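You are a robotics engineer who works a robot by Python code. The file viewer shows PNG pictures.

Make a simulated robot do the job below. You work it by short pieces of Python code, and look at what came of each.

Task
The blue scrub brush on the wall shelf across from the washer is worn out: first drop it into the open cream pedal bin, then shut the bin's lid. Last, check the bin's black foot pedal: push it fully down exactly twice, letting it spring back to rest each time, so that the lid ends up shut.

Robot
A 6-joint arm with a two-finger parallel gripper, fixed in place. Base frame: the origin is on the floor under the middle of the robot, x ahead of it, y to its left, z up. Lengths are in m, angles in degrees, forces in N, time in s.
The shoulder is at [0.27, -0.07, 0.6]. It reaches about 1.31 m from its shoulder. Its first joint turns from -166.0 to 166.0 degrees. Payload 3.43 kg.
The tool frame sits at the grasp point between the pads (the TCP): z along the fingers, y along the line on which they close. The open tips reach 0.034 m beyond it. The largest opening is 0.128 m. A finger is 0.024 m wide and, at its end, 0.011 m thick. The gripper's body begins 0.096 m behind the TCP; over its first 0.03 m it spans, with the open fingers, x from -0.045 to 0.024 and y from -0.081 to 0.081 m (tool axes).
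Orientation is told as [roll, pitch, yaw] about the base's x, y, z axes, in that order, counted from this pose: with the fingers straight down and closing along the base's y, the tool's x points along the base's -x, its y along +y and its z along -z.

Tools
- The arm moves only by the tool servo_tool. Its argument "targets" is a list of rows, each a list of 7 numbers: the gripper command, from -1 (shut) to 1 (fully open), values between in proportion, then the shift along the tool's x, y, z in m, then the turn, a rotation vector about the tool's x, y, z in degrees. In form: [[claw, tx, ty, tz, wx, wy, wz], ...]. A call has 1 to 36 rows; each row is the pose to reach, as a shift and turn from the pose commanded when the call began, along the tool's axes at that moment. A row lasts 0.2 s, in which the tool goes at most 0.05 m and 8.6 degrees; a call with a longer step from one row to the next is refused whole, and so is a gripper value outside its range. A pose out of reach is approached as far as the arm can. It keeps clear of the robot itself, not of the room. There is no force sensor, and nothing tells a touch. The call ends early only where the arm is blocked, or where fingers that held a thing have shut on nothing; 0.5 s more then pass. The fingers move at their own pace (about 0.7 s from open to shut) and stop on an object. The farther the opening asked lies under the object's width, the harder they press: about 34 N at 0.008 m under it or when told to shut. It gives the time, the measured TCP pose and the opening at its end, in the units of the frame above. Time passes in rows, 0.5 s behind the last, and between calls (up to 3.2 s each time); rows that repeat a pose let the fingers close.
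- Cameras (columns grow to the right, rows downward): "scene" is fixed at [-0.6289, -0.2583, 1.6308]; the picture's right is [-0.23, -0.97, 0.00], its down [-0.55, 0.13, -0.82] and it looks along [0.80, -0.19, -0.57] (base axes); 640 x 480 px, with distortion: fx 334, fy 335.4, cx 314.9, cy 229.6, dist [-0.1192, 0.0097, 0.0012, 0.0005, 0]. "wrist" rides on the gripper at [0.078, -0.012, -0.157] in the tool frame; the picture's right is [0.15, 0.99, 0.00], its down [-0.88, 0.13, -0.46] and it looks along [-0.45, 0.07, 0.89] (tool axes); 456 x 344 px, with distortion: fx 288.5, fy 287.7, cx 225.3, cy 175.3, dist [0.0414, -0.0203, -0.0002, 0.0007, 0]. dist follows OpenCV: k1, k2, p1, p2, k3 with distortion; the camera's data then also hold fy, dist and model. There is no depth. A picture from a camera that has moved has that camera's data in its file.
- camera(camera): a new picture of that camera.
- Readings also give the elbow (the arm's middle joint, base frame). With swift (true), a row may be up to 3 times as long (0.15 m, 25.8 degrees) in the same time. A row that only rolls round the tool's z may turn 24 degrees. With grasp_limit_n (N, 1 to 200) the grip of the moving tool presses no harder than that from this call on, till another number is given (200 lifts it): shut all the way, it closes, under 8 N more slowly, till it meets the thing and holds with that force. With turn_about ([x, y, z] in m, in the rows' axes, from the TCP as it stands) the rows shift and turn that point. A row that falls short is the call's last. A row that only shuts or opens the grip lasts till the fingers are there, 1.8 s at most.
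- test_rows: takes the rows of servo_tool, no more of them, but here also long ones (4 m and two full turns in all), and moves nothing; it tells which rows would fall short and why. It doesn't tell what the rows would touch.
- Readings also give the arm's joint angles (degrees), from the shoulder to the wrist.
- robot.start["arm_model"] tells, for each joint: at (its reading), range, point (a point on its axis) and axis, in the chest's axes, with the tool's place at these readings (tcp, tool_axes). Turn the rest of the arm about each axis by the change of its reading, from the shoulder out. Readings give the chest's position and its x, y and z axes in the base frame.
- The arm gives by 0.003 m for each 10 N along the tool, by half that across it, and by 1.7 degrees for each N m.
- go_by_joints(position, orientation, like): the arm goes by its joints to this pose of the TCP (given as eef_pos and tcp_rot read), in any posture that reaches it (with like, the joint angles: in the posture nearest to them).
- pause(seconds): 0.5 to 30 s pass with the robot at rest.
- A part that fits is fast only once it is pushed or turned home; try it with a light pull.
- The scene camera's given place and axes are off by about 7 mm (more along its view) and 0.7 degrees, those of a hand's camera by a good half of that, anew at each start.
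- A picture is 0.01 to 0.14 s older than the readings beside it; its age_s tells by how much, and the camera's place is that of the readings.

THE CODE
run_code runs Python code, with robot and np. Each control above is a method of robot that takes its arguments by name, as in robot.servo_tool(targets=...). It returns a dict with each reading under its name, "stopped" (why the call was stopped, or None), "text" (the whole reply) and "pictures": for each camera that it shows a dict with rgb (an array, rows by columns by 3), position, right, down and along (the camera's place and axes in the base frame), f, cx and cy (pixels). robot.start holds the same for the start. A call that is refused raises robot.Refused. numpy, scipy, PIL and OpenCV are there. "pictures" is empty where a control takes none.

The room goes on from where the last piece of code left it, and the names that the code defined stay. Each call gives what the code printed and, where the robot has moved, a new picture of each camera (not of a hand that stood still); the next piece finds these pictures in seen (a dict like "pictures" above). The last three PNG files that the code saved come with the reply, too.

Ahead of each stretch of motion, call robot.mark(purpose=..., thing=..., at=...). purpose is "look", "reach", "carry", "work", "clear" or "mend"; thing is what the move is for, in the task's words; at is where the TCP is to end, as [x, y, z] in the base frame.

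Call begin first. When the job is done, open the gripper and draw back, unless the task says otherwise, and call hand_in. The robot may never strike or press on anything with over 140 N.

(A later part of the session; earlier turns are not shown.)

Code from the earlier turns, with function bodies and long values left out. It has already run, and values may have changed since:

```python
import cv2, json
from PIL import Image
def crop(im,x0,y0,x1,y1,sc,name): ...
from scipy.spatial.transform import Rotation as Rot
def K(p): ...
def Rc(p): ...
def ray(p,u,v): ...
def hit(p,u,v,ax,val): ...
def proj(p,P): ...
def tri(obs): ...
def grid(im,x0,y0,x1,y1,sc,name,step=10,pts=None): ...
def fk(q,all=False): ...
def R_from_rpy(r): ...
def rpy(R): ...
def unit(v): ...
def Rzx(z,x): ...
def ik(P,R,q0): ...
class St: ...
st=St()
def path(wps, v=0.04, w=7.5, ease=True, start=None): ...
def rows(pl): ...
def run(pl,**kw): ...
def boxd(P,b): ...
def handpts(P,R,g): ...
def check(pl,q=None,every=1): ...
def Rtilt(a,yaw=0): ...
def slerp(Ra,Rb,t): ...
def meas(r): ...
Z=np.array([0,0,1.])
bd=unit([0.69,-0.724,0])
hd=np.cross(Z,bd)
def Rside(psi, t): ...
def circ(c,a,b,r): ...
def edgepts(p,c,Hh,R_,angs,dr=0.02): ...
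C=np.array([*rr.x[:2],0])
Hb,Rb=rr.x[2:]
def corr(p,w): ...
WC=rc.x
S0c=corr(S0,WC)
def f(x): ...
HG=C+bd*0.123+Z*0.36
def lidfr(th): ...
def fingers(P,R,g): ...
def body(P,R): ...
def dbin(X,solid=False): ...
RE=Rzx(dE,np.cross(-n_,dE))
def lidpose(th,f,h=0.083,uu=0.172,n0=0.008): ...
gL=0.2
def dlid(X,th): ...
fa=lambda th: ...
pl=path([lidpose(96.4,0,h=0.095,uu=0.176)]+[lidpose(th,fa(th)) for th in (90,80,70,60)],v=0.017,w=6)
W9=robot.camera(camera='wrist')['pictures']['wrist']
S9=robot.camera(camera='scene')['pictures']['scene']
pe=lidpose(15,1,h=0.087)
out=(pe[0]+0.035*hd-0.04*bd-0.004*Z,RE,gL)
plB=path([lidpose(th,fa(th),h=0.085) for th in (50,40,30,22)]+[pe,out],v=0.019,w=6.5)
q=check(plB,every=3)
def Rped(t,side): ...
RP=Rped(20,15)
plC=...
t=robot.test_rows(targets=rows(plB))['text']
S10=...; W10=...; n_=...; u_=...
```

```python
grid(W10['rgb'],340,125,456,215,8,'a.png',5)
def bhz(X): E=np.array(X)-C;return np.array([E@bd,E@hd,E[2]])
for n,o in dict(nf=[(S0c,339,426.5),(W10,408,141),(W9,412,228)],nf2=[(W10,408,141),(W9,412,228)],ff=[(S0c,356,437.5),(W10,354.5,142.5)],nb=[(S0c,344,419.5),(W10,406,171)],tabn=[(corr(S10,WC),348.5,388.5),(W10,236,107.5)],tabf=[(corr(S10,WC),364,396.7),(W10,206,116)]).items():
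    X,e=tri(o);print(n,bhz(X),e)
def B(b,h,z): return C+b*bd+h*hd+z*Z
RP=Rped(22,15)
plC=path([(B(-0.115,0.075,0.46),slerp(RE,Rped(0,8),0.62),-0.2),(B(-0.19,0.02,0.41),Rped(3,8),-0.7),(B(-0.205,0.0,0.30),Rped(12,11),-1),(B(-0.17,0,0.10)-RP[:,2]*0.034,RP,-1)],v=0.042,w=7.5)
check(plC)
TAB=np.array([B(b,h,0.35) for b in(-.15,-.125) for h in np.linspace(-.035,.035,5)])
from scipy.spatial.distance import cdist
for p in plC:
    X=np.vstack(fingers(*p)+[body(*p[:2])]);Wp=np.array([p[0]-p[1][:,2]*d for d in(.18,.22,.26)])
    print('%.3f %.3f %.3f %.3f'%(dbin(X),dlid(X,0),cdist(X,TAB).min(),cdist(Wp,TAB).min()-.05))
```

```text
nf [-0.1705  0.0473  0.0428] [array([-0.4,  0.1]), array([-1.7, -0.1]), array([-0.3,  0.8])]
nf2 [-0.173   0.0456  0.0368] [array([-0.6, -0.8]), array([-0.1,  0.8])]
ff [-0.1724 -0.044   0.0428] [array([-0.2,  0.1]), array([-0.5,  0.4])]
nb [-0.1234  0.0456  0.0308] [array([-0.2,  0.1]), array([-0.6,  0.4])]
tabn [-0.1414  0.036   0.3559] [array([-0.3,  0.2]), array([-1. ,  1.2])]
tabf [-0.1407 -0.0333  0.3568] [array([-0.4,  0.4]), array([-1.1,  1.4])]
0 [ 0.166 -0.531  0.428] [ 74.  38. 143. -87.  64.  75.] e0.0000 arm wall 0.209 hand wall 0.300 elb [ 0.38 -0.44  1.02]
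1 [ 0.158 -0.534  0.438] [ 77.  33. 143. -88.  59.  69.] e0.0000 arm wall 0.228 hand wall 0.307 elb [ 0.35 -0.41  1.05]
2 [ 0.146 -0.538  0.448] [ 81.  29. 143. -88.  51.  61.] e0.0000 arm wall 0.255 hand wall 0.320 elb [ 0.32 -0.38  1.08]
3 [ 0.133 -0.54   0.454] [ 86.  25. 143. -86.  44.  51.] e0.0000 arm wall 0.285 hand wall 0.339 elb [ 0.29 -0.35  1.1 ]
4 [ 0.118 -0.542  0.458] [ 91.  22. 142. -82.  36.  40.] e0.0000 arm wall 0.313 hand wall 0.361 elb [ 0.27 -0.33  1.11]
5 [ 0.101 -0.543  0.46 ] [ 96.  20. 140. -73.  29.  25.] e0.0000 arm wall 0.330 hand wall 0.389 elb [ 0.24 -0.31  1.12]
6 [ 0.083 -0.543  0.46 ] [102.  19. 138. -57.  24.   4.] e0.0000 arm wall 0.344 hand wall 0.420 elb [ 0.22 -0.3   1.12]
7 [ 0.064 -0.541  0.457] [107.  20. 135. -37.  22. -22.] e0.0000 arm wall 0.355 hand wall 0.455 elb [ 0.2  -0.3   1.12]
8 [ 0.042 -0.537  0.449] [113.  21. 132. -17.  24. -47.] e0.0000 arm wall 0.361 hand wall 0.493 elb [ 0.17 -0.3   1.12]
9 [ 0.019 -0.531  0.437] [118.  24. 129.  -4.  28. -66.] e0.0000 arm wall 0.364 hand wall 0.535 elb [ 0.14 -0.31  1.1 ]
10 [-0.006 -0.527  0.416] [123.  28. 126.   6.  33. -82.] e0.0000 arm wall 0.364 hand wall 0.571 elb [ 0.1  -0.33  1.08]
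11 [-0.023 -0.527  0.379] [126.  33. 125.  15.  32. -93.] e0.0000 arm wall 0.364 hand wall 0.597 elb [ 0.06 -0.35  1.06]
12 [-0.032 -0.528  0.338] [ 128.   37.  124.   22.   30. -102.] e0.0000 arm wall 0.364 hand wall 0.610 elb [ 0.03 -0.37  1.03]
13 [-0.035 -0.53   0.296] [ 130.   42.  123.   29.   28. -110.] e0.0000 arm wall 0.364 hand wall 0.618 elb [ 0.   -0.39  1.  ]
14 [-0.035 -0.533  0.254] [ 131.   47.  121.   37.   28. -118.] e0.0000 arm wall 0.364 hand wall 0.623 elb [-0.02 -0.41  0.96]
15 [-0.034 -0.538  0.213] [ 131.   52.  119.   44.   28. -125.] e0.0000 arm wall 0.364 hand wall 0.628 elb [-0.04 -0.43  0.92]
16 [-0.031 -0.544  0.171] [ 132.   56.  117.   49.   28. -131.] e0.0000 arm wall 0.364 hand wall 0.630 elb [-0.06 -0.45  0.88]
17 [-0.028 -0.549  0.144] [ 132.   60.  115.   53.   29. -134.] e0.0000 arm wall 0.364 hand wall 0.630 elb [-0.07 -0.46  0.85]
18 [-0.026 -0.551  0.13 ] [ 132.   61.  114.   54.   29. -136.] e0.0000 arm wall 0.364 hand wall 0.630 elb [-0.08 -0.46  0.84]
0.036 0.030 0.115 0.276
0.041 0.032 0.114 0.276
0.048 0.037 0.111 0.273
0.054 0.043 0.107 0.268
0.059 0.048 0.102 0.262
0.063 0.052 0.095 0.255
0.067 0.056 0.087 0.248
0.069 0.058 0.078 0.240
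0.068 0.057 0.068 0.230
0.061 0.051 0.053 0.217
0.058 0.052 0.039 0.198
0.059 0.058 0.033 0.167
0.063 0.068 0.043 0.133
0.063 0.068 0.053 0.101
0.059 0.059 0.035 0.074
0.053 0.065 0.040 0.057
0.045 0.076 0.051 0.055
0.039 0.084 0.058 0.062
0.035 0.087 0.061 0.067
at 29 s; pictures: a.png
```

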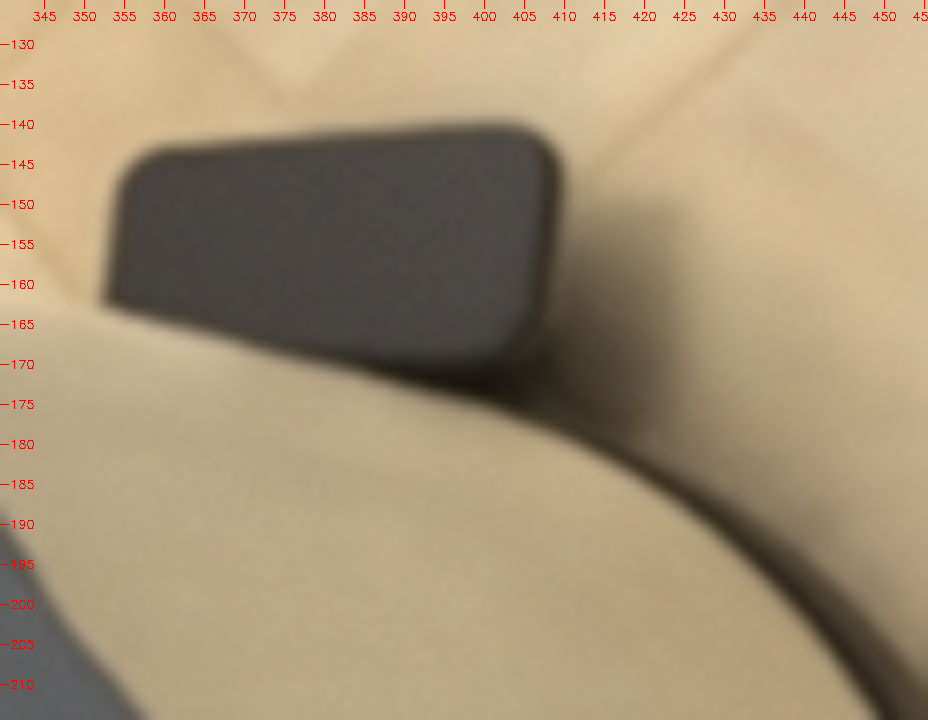

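```python
def tipP(b,z,h=0.0): return B(b,h,z)-RP[:,2]*0.034
plC=path([(B(-0.115,0.075,0.46),slerp(RE,Rped(0,8),0.62),-0.2),(B(-0.192,0.02,0.41),Rped(3,8),-0.7),(B(-0.205,0.0,0.30),Rped(12,11),-1),(tipP(-0.156,0.08),RP,-1)],v=0.042,w=7.5)
plC=[(P,R,g if g>-0.75 else -1) for P,R,g in plC]
print(min(min(dbin(np.vstack(fingers(*p)+[body(*p[:2])])),cdist(np.vstack(fingers(*p)+[body(*p[:2])]),TAB).min()) for p in plC))
t=robot.test_rows(targets=rows(plC))['text'];print(t)
if 'every row is in reach' in t:
    robot.mark(purpose="reach",thing="bin's black foot pedal",at=list(plC[-1][0]))
    r=run(plC)
    W11=robot.camera(camera='wrist')['pictures']['wrist'];S11=robot.camera(camera='scene')['pictures']['scene']
    grid(W11['rgb'],0,0,456,344,3,'a.png',20,np.r_[proj(W11,[B(b,h,0.04) for b in(-.173,-.123) for h in(-.046,.046)])])
    grid(S11['rgb'],260,300,430,480,5,'b.png',10)
```

```text
0.021462562291255982
every row is in reach
clock: 33.0
eef_pos: [-0.0185, -0.5599, 0.1107]
tcp_rot: [16.1, -20.9, -52.4]
gripper_width: 0.0
joint angles: [130.5, 62.8, 0.0, 113.1, 56.3, 28.4, -136.6]
elbow: [-0.0747, -0.4755, 0.8218]
joints allow a turn about the tool's z of: [310.0, -30.0]
chest position: [0.2705, -0.002, 0.599]
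chest axes: [[1.0, -0.0001, -0.0004], [0.0001, 1.0, 0.0029], [0.0004, -0.0029, 1.0]]
stopped None err [-0.0022  0.0014  0.0002] [ 0.2332  0.2012 -0.0379]
at 33 s; pictures: scene, wrist, a.png, b.png
```

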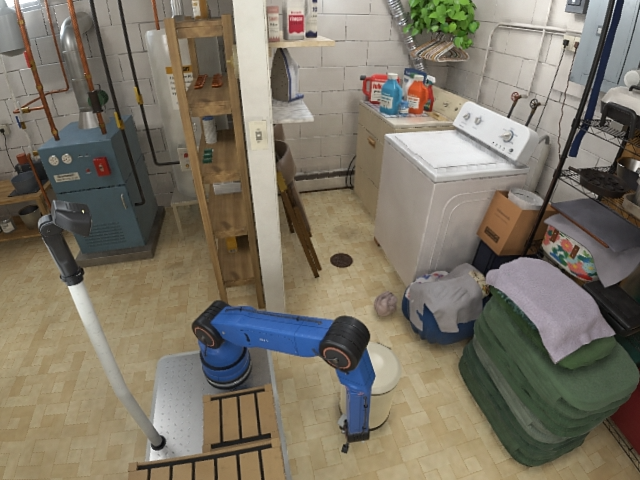

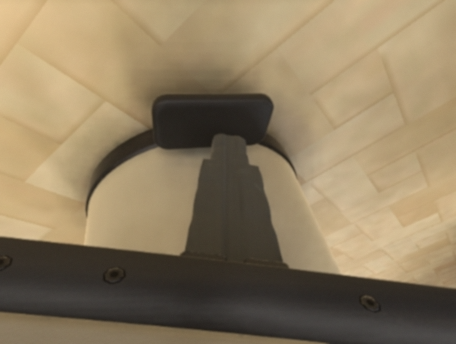

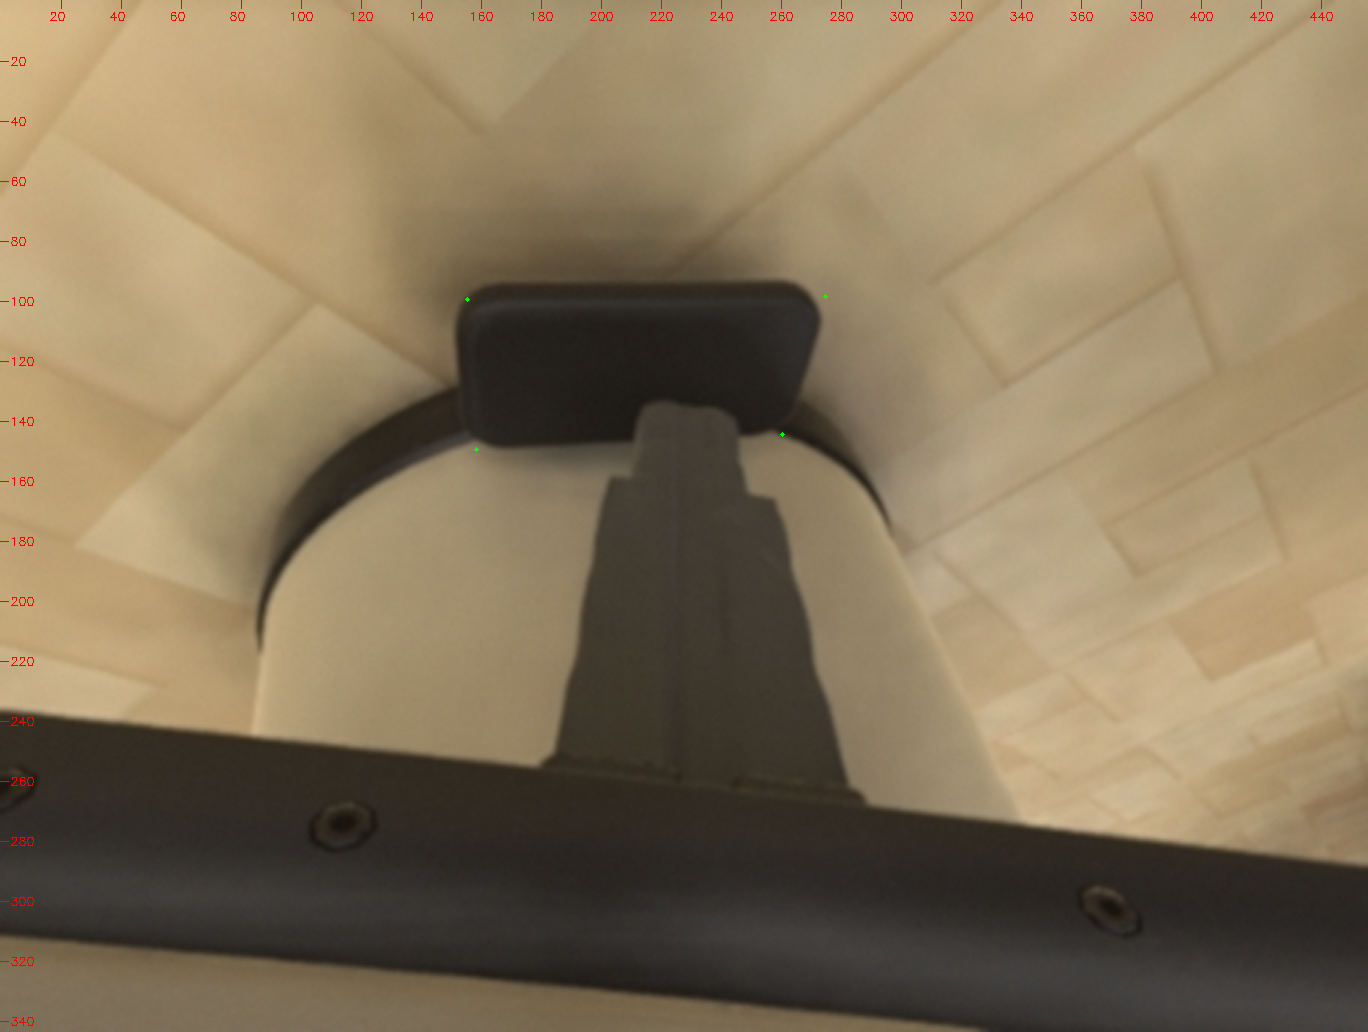

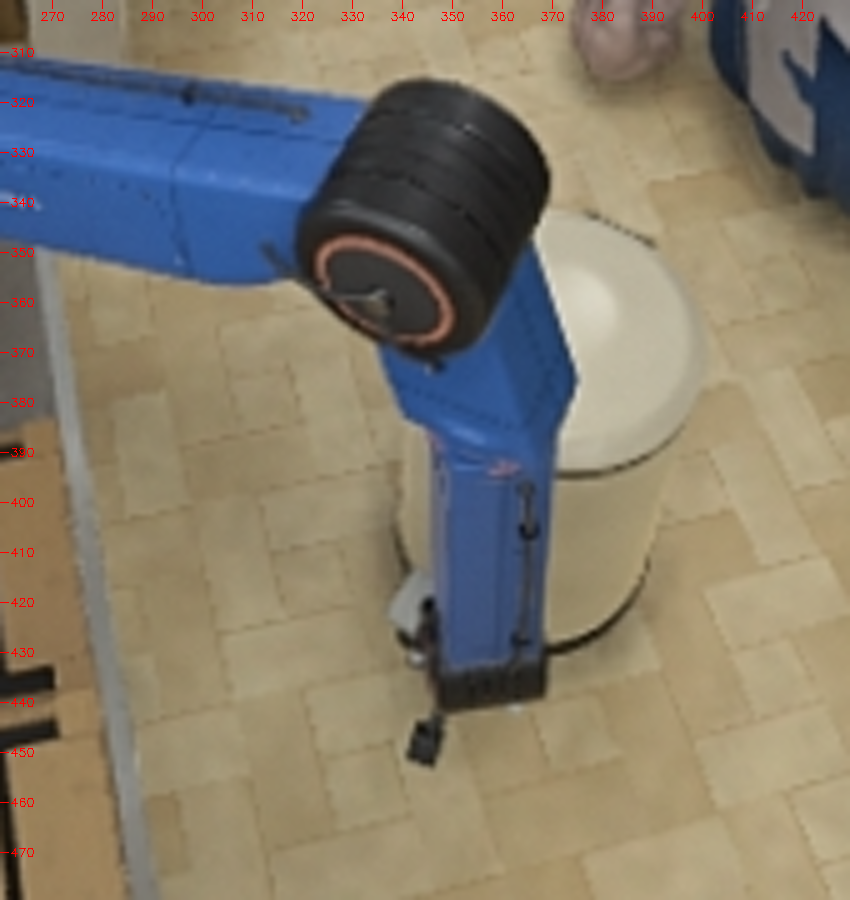

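```python
robot.mark(purpose="work",thing="bin's black foot pedal",at=list(tipP(-0.146,0.02)))
pl=[(tipP(b,z),RP,-1) for b,z in[(-0.152,0.069),(-0.148,0.057),(-0.146,0.049),(-0.146,0.044),(-0.146,0.040),(-0.146,0.036),(-0.146,0.032),(-0.146,0.029),(-0.146,0.026)]]
r=run(pl)
PR=[]
def look():
    W=robot.camera(camera='wrist');S=robot.camera(camera='scene')['pictures']['scene'];W=W['pictures']['wrist']
    Pm,Rm=meas(r);print('tip',bhz(Pm+Rm[:,2]*.034),'cmd',bhz(st.P+st.R[:,2]*.034),'err tool',st.R.T@(Pm-st.P))
    grid(W['rgb'],70,40,330,240,4,'a.png',10);grid(S['rgb'],310,285,440,460,5,'b.png',10);PR.append((r,W,S))
look()
```

```text
clock: 35.3
eef_pos: [-0.0106, -0.5655, 0.0613]
tcp_rot: [16.3, -20.7, -52.3]
gripper_width: 0.0
joint angles: [129.6, 67.8, 0.0, 110.0, 59.8, 27.3, -139.6]
elbow: [-0.079, -0.4905, 0.7748]
joints allow a turn about the tool's z of: [310.0, -30.0]
chest position: [0.2705, -0.0018, 0.599]
chest axes: [[1.0, 0.0, -0.0004], [0.0, 1.0, 0.0026], [0.0004, -0.0026, 1.0]]
stopped None err [-0.0012  0.003   0.0048] [0.5055 0.1758 0.1337]
tip [-0.1493  0.0013  0.0308] cmd [-0.146 -0.     0.026] err tool [ 0.0011  0.0024 -0.0052]
at 35 s; pictures: scene, wrist, a.png, b.png
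```

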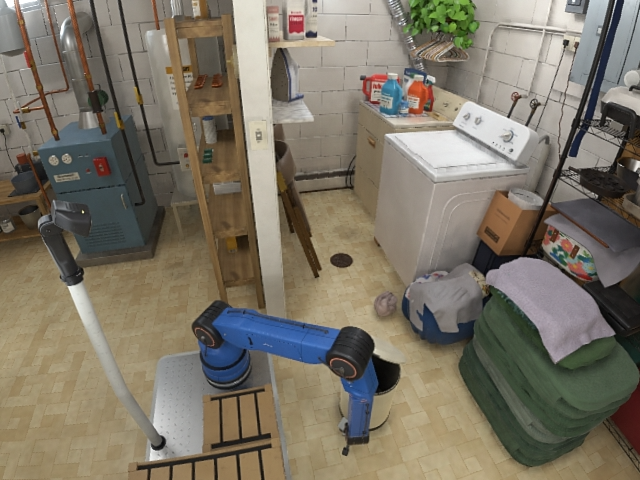

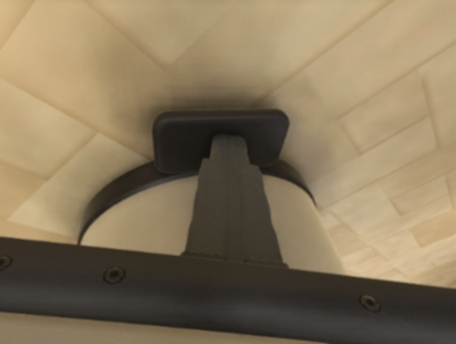

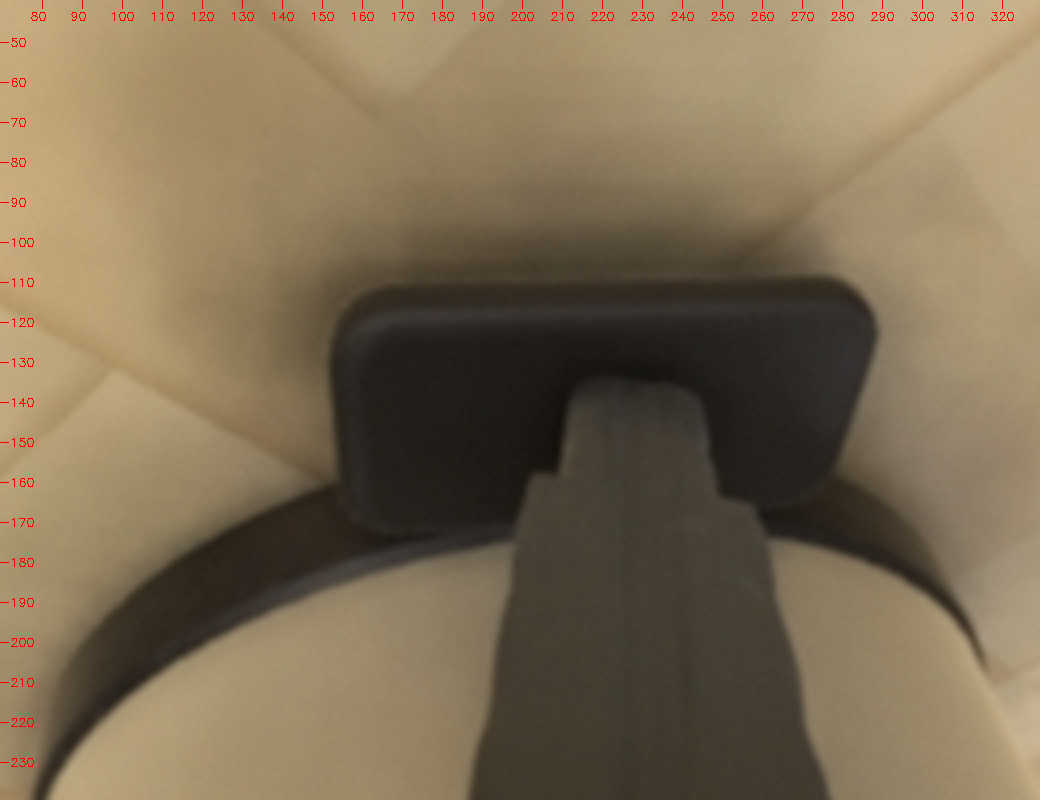

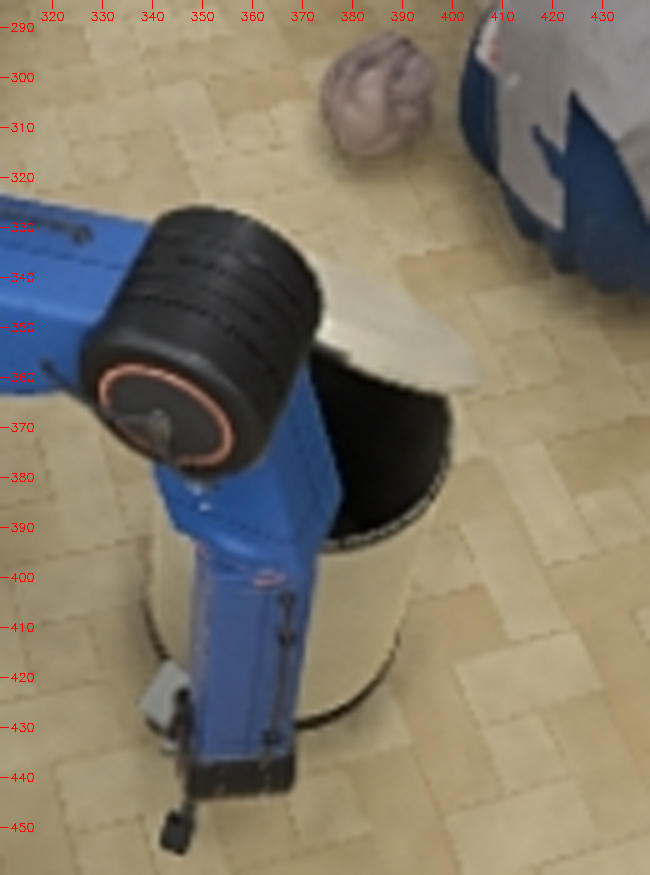

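```python
robot.mark(purpose="work",thing="bin's black foot pedal",at=list(tipP(-0.145,0.012)))
r=run([(tipP(-0.145,z),RP,-1) for z in(0.023,0.020,0.017,0.0145,0.012)])
look()
for th in range(40,100,5):
    u_,n_=lidfr(th);print(th,proj(S0c,[HG+u_*0.265-n_*.005-hd*.034,HG+u_*0.265-n_*.005+hd*.034]).round(1).tolist())
```

```text
clock: 36.5
eef_pos: [-0.0091, -0.5667, 0.0496]
tcp_rot: [16.4, -20.8, -52.4]
gripper_width: 0.0
joint angles: [129.5, 69.0, 0.0, 109.2, 60.4, 27.2, -140.2]
elbow: [-0.0804, -0.4939, 0.7633]
joints allow a turn about the tool's z of: [310.0, -30.0]
chest position: [0.2705, -0.0015, 0.599]
chest axes: [[1.0, 0.0, -0.0004], [0.0, 1.0, 0.0022], [0.0004, -0.0022, 1.0]]
stopped None err [-0.0004  0.0025  0.0071] [0.4834 0.0404 0.0697]
tip [-0.1473  0.0016  0.0191] cmd [-0.145  0.     0.012] err tool [-0.0005  0.0033 -0.0068]
40 [[374.9, 362.4], [358.8, 354.1]]
45 [[377.2, 356.7], [361.1, 348.5]]
50 [[379.6, 351.0], [363.4, 342.9]]
55 [[382.1, 345.3], [365.9, 337.3]]
60 [[384.6, 339.6], [368.4, 331.8]]
65 [[387.2, 334.0], [371.0, 326.3]]
70 [[389.8, 328.6], [373.6, 321.1]]
75 [[392.3, 323.5], [376.2, 316.2]]
80 [[394.8, 318.7], [378.8, 311.5]]
85 [[397.1, 314.2], [381.3, 307.2]]
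90 [[399.4, 310.2], [383.7, 303.3]]
95 [[401.5, 306.5], [386.0, 299.8]]
at 37 s; pictures: scene, wrist, a.png, b.png
```

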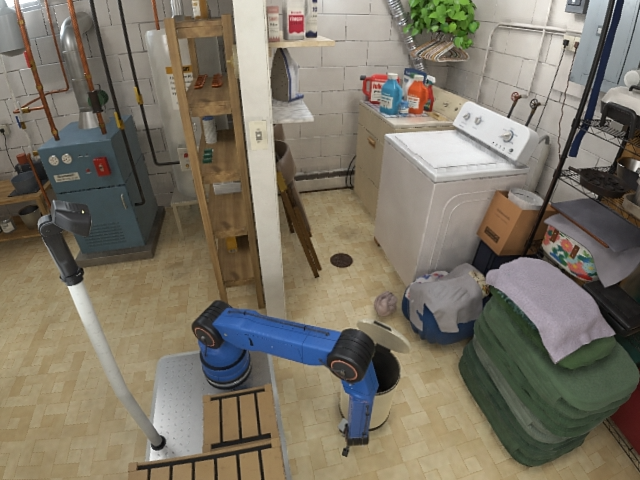

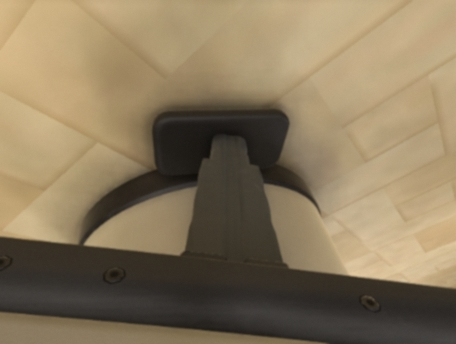

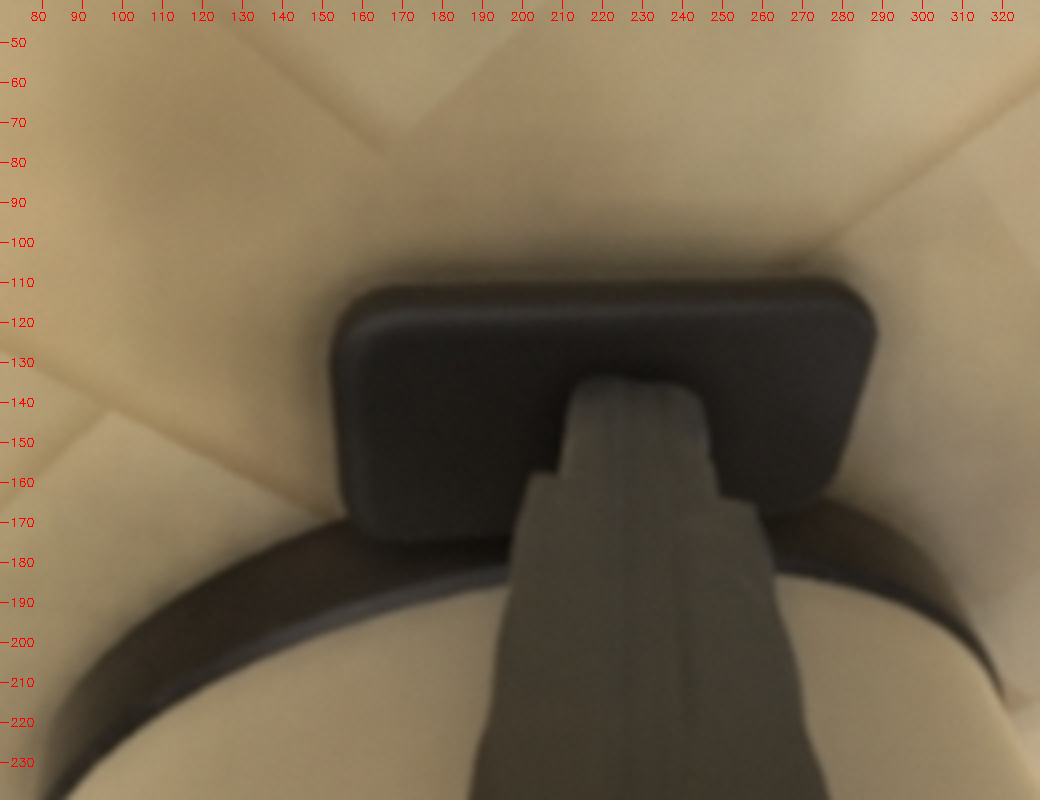

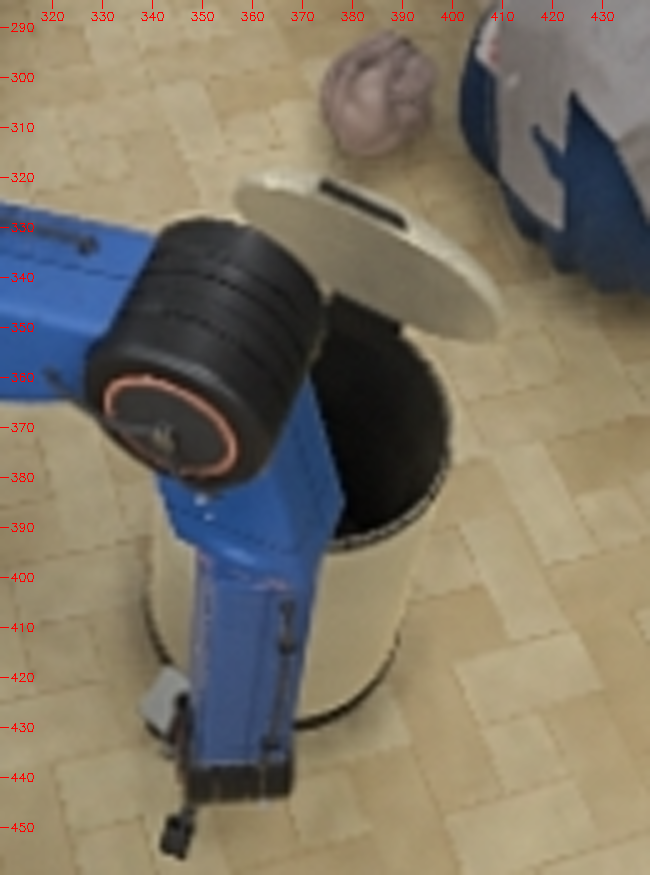

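```python
robot.mark(purpose="work",thing="bin's black foot pedal",at=list(tipP(-0.144,0.007)))
r=run([(tipP(-0.1445,0.0095),RP,-1),(tipP(-0.144,0.007),RP,-1)])
look()
```

```text
clock: 37.1
eef_pos: [-0.0092, -0.5668, 0.0494]
tcp_rot: [16.5, -20.7, -52.5]
gripper_width: 0.0
joint angles: [129.5, 69.1, 0.0, 109.0, 59.9, 27.4, -139.6]
elbow: [-0.0786, -0.4954, 0.7647]
joints allow a turn about the tool's z of: [310.0, -30.0]
chest position: [0.2708, -0.0009, 0.5989]
chest axes: [[1.0, 0.0, -0.0004], [0.0, 1.0, 0.0017], [0.0004, -0.0017, 1.0]]
stopped None err [-0.0012  0.0031  0.0119] [0.6197 0.0269 0.0052]
tip [-0.1473  0.0015  0.0189] cmd [-0.144 -0.     0.007] err tool [-0.0013  0.0044 -0.0115]
at 37 s; pictures: scene, wrist, a.png, b.png
```

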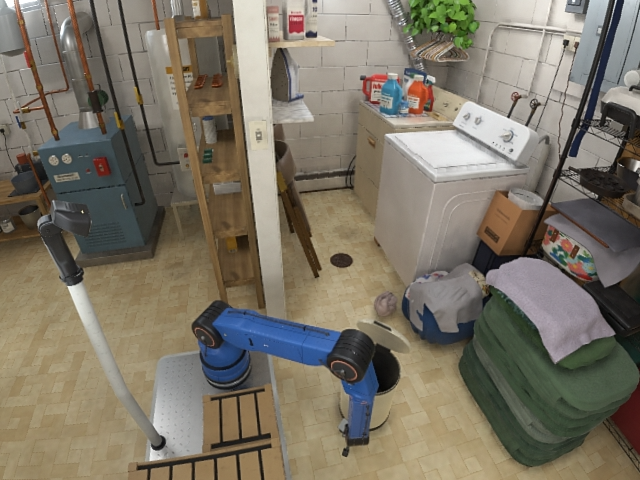

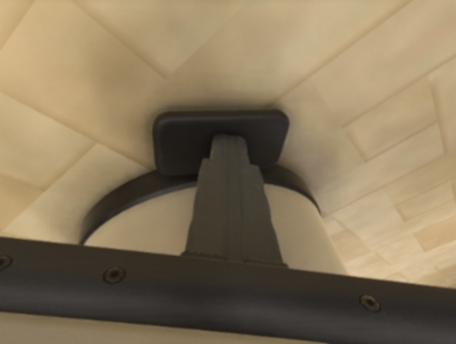

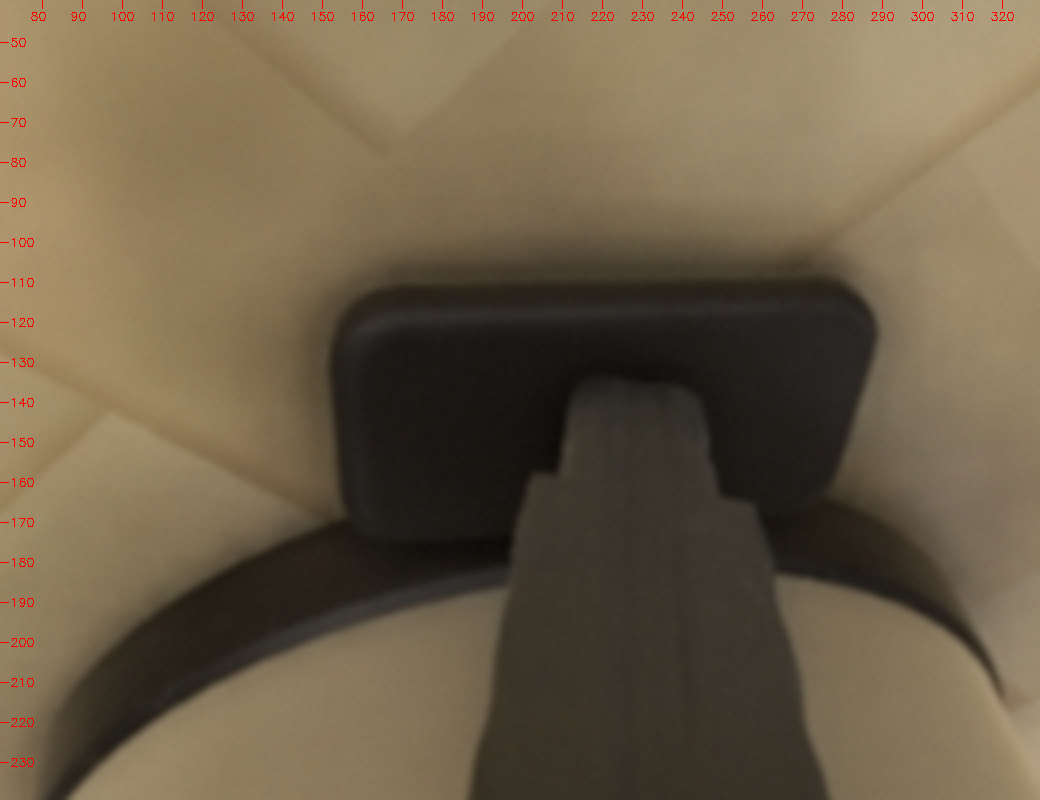

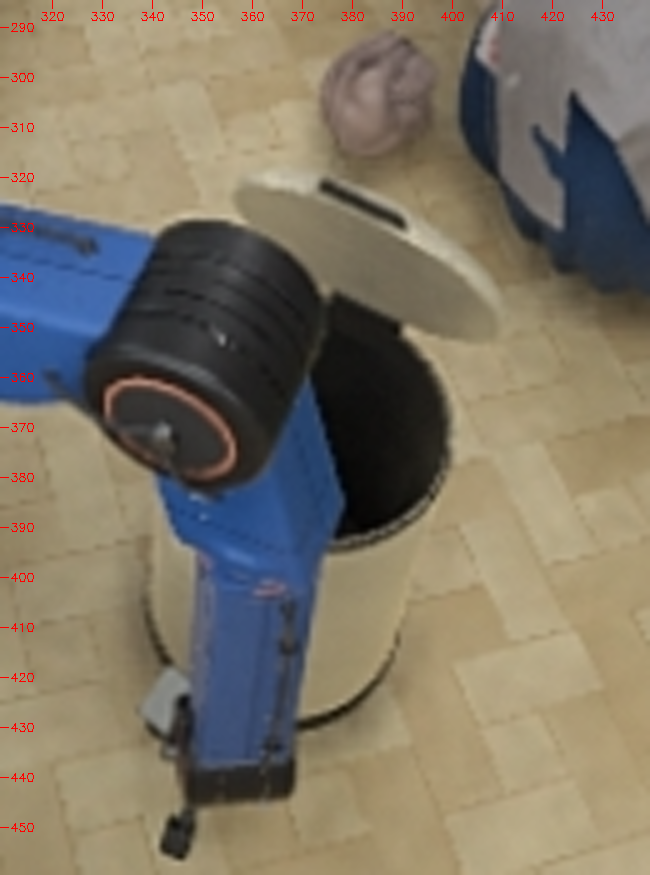

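```python
robot.mark(purpose="work",thing="bin's black foot pedal",at=list(tipP(-0.148,0.06)))
UP=[(-0.145,0.014),(-0.146,0.021),(-0.146,0.028),(-0.146,0.035),(-0.147,0.042),(-0.147,0.050),(-0.148,0.060)]
r=run([(tipP(b,z),RP,-1) for b,z in UP])
look()
W=PR[-1][1];grid(W['rgb'],70,40,330,240,4,'a.png',10,proj(W,[B(b,h,0.04) for b in(-.173,-.123) for h in(-.046,.046)]))
```

```text
clock: 38.9
eef_pos: [-0.0101, -0.5649, 0.0909]
tcp_rot: [16.1, -20.9, -52.4]
gripper_width: 0.0
joint angles: [129.7, 64.8, 0.0, 112.1, 58.8, 27.8, -138.5]
elbow: [-0.0725, -0.4821, 0.8012]
joints allow a turn about the tool's z of: [310.0, -30.0]
chest position: [0.2703, -0.0019, 0.5988]
chest axes: [[1.0, 0.0, -0.0004], [0.0, 1.0, 0.0029], [0.0004, -0.0029, 1.0]]
stopped None err [0.0007 0.0022 0.0004] [ 0.2332  0.2012 -0.0379]
tip [-0.1492  0.002   0.0604] cmd [-0.148  0.     0.06 ] err tool [ 0.001   0.002  -0.0003]
at 39 s; pictures: scene, wrist, b.png, a.png
```

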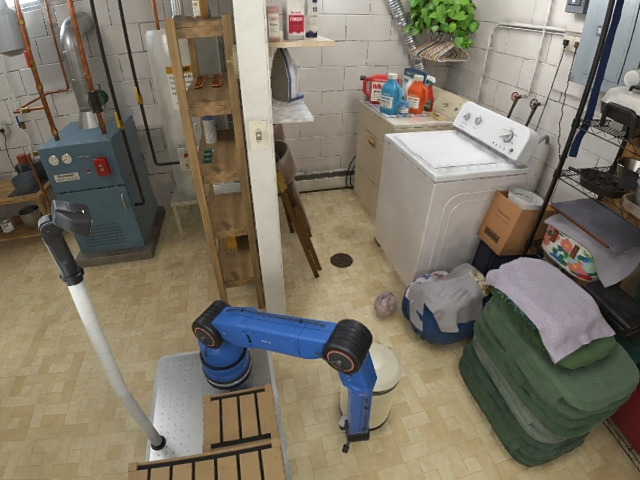

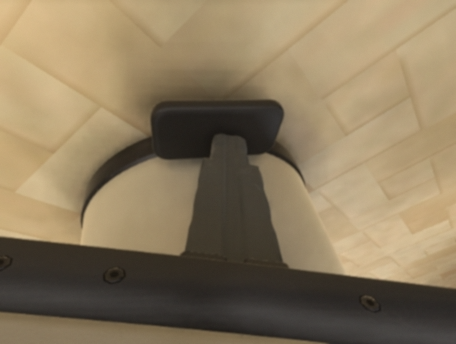

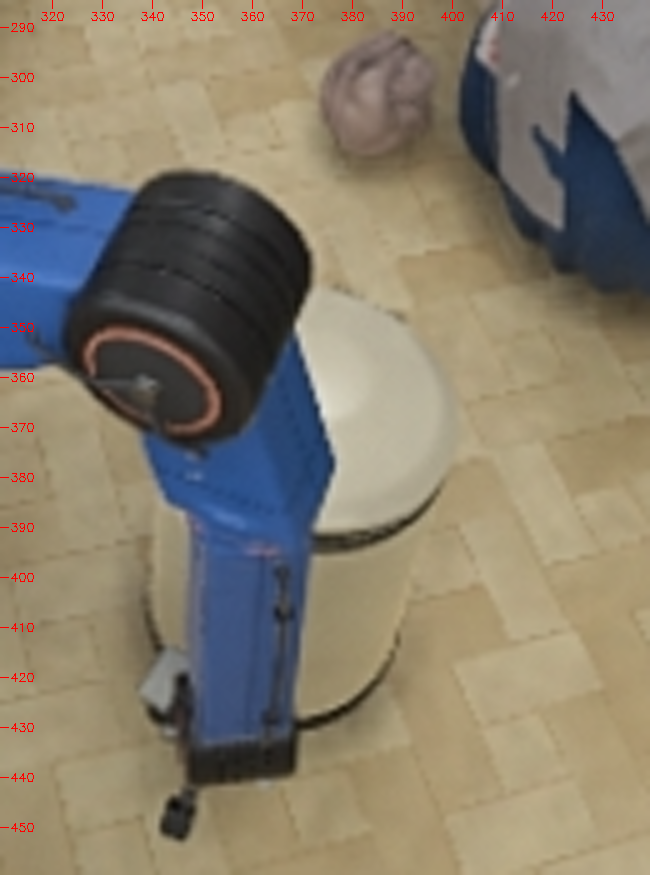

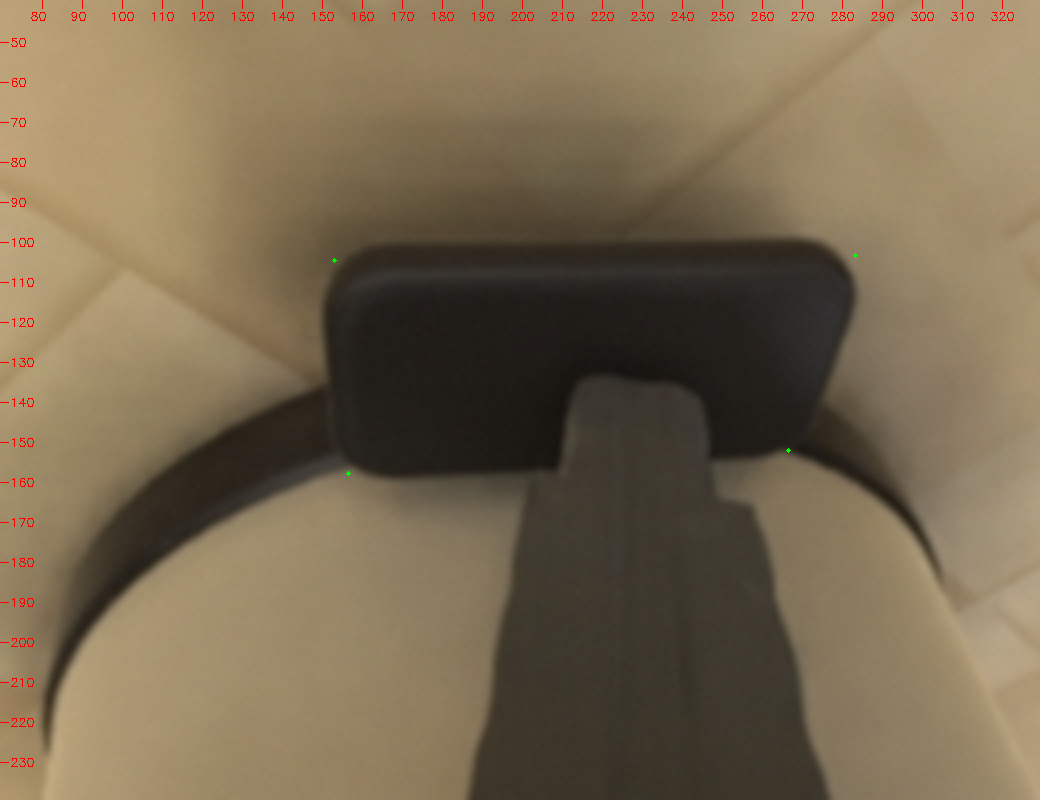

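```python
look()
W=PR[-1][1]
# compare the pedal with its rest picture, both mapped to the pedal's top plane
def rect(p,z=0.042):
    bb,hh=np.meshgrid(np.linspace(-0.2,-0.1,400),np.linspace(-0.08,0.08,640),indexing='ij')
    P=C+bb[...,None]*bd+hh[...,None]*hd+Z*z;uv=proj(p,P.reshape(-1,3)).reshape(400,640,2).astype(np.float32)
    return cv2.remap(p['rgb'],uv[...,0],uv[...,1],cv2.INTER_CUBIC)
Image.fromarray(np.hstack([rect(W11),rect(W)])).save('a.png')
```

```text
tip [-0.1492  0.002   0.0604] cmd [-0.148  0.     0.06 ] err tool [ 0.001   0.002  -0.0003]
at 39 s; pictures: b.png, a.png
```

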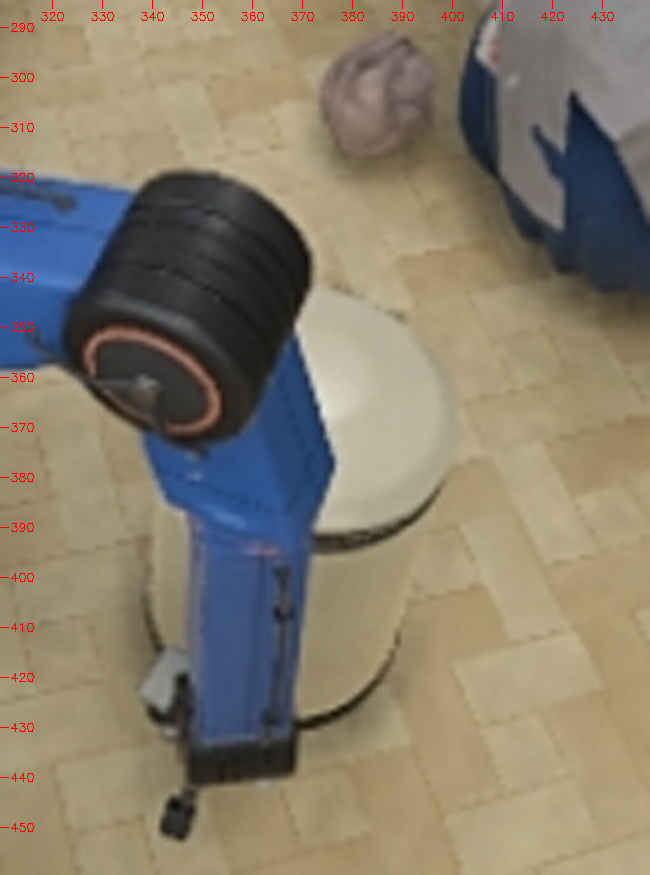

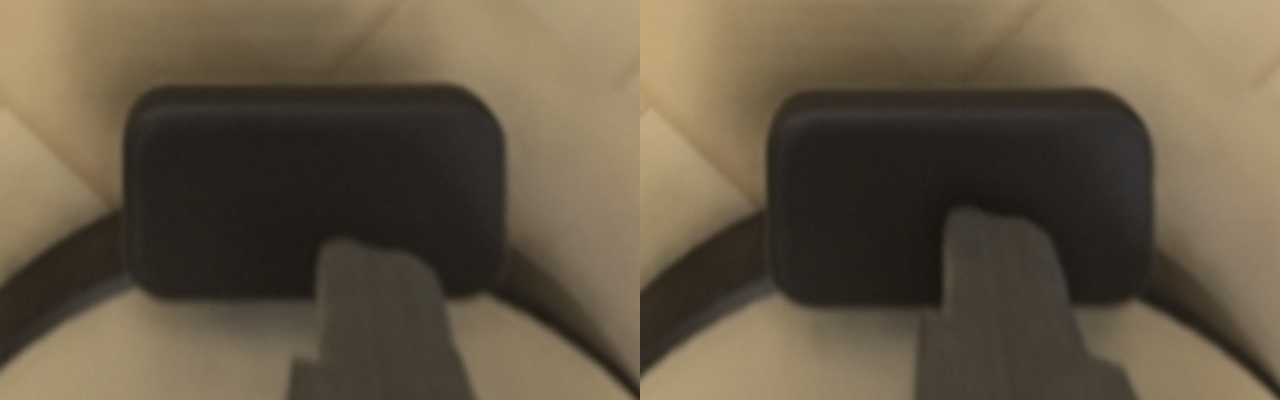

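```python
r=robot.pause(seconds=1.0);print(r['clock'])
look()
Image.fromarray(np.hstack([rect(W11),rect(PR[-1][1])])).save('a.png')
```

```text
40.0
tip [-0.1491  0.0018  0.0607] cmd [-0.148  0.     0.06 ] err tool [ 0.0008  0.002  -0.0006]
at 40 s; pictures: scene, wrist, b.png, a.png
```

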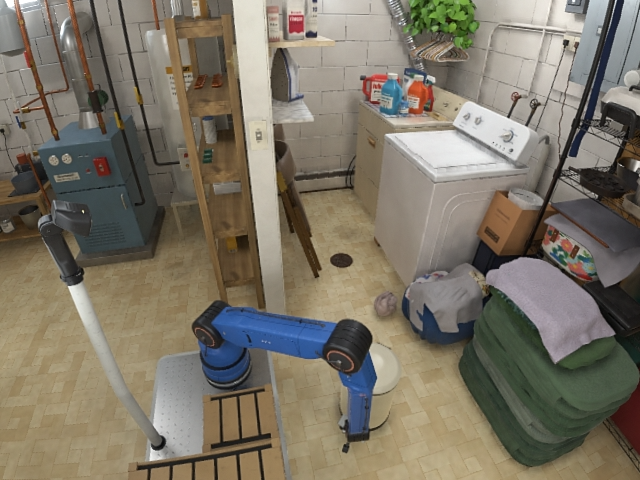

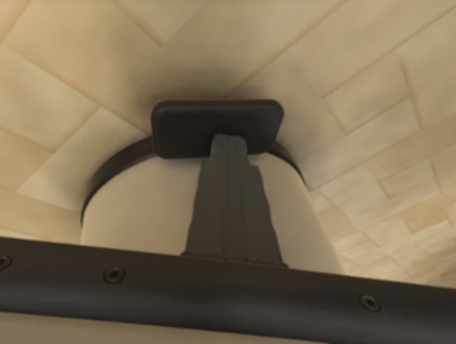

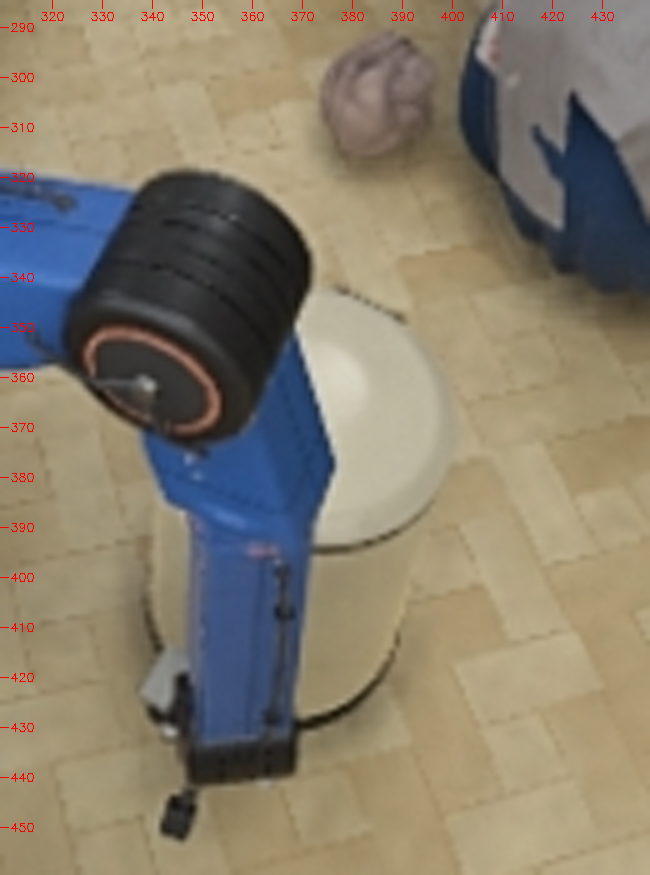

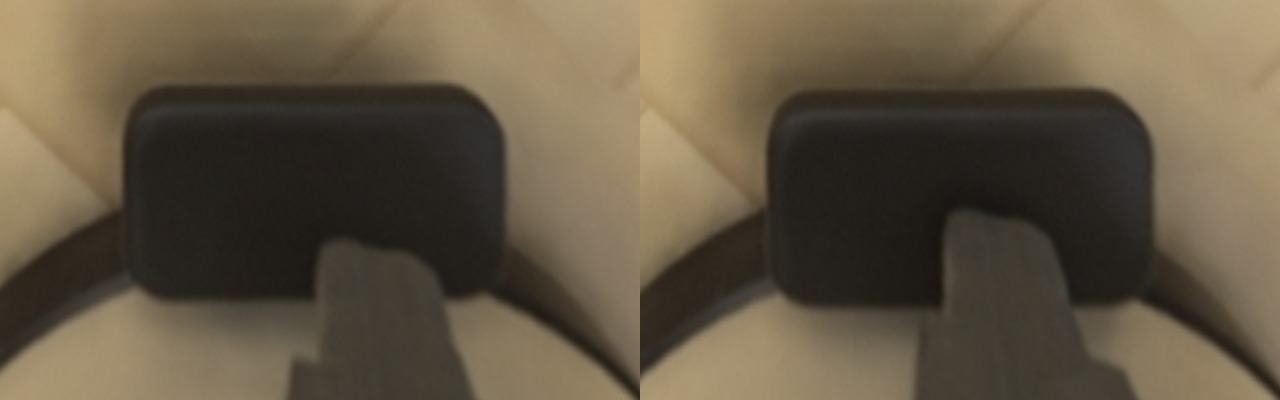

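```python
robot.mark(purpose="work",thing="bin's black foot pedal",at=list(tipP(-0.1445,0.008)))
DN=[(-0.147,0.054),(-0.146,0.048),(-0.146,0.042),(-0.146,0.036),(-0.146,0.030),(-0.1455,0.025),(-0.145,0.020),(-0.145,0.015),(-0.145,0.011),(-0.1445,0.008)]
r=run([(tipP(b,z),RP,-1) for b,z in DN])
look()
```

```text
clock: 42.1
eef_pos: [-0.0087, -0.5675, 0.0512]
tcp_rot: [16.5, -21.1, -52.4]
gripper_width: 0.0
joint angles: [129.5, 69.1, 0.0, 109.1, 60.3, 27.5, -140.1]
elbow: [-0.0819, -0.4933, 0.7599]
joints allow a turn about the tool's z of: [310.0, -30.0]
chest position: [0.2701, -0.0011, 0.5987]
chest axes: [[1.0, 0.0, -0.0004], [0.0, 1.0, 0.0018], [0.0004, -0.0018, 1.0]]
stopped None err [-0.0003  0.0021  0.0127] [ 0.3025 -0.2164  0.1065]
tip [-0.1463  0.0014  0.0208] cmd [-0.1445 -0.      0.008 ] err tool [-0.0029  0.0045 -0.0118]
at 42 s; pictures: scene, wrist, a.png, b.png
```

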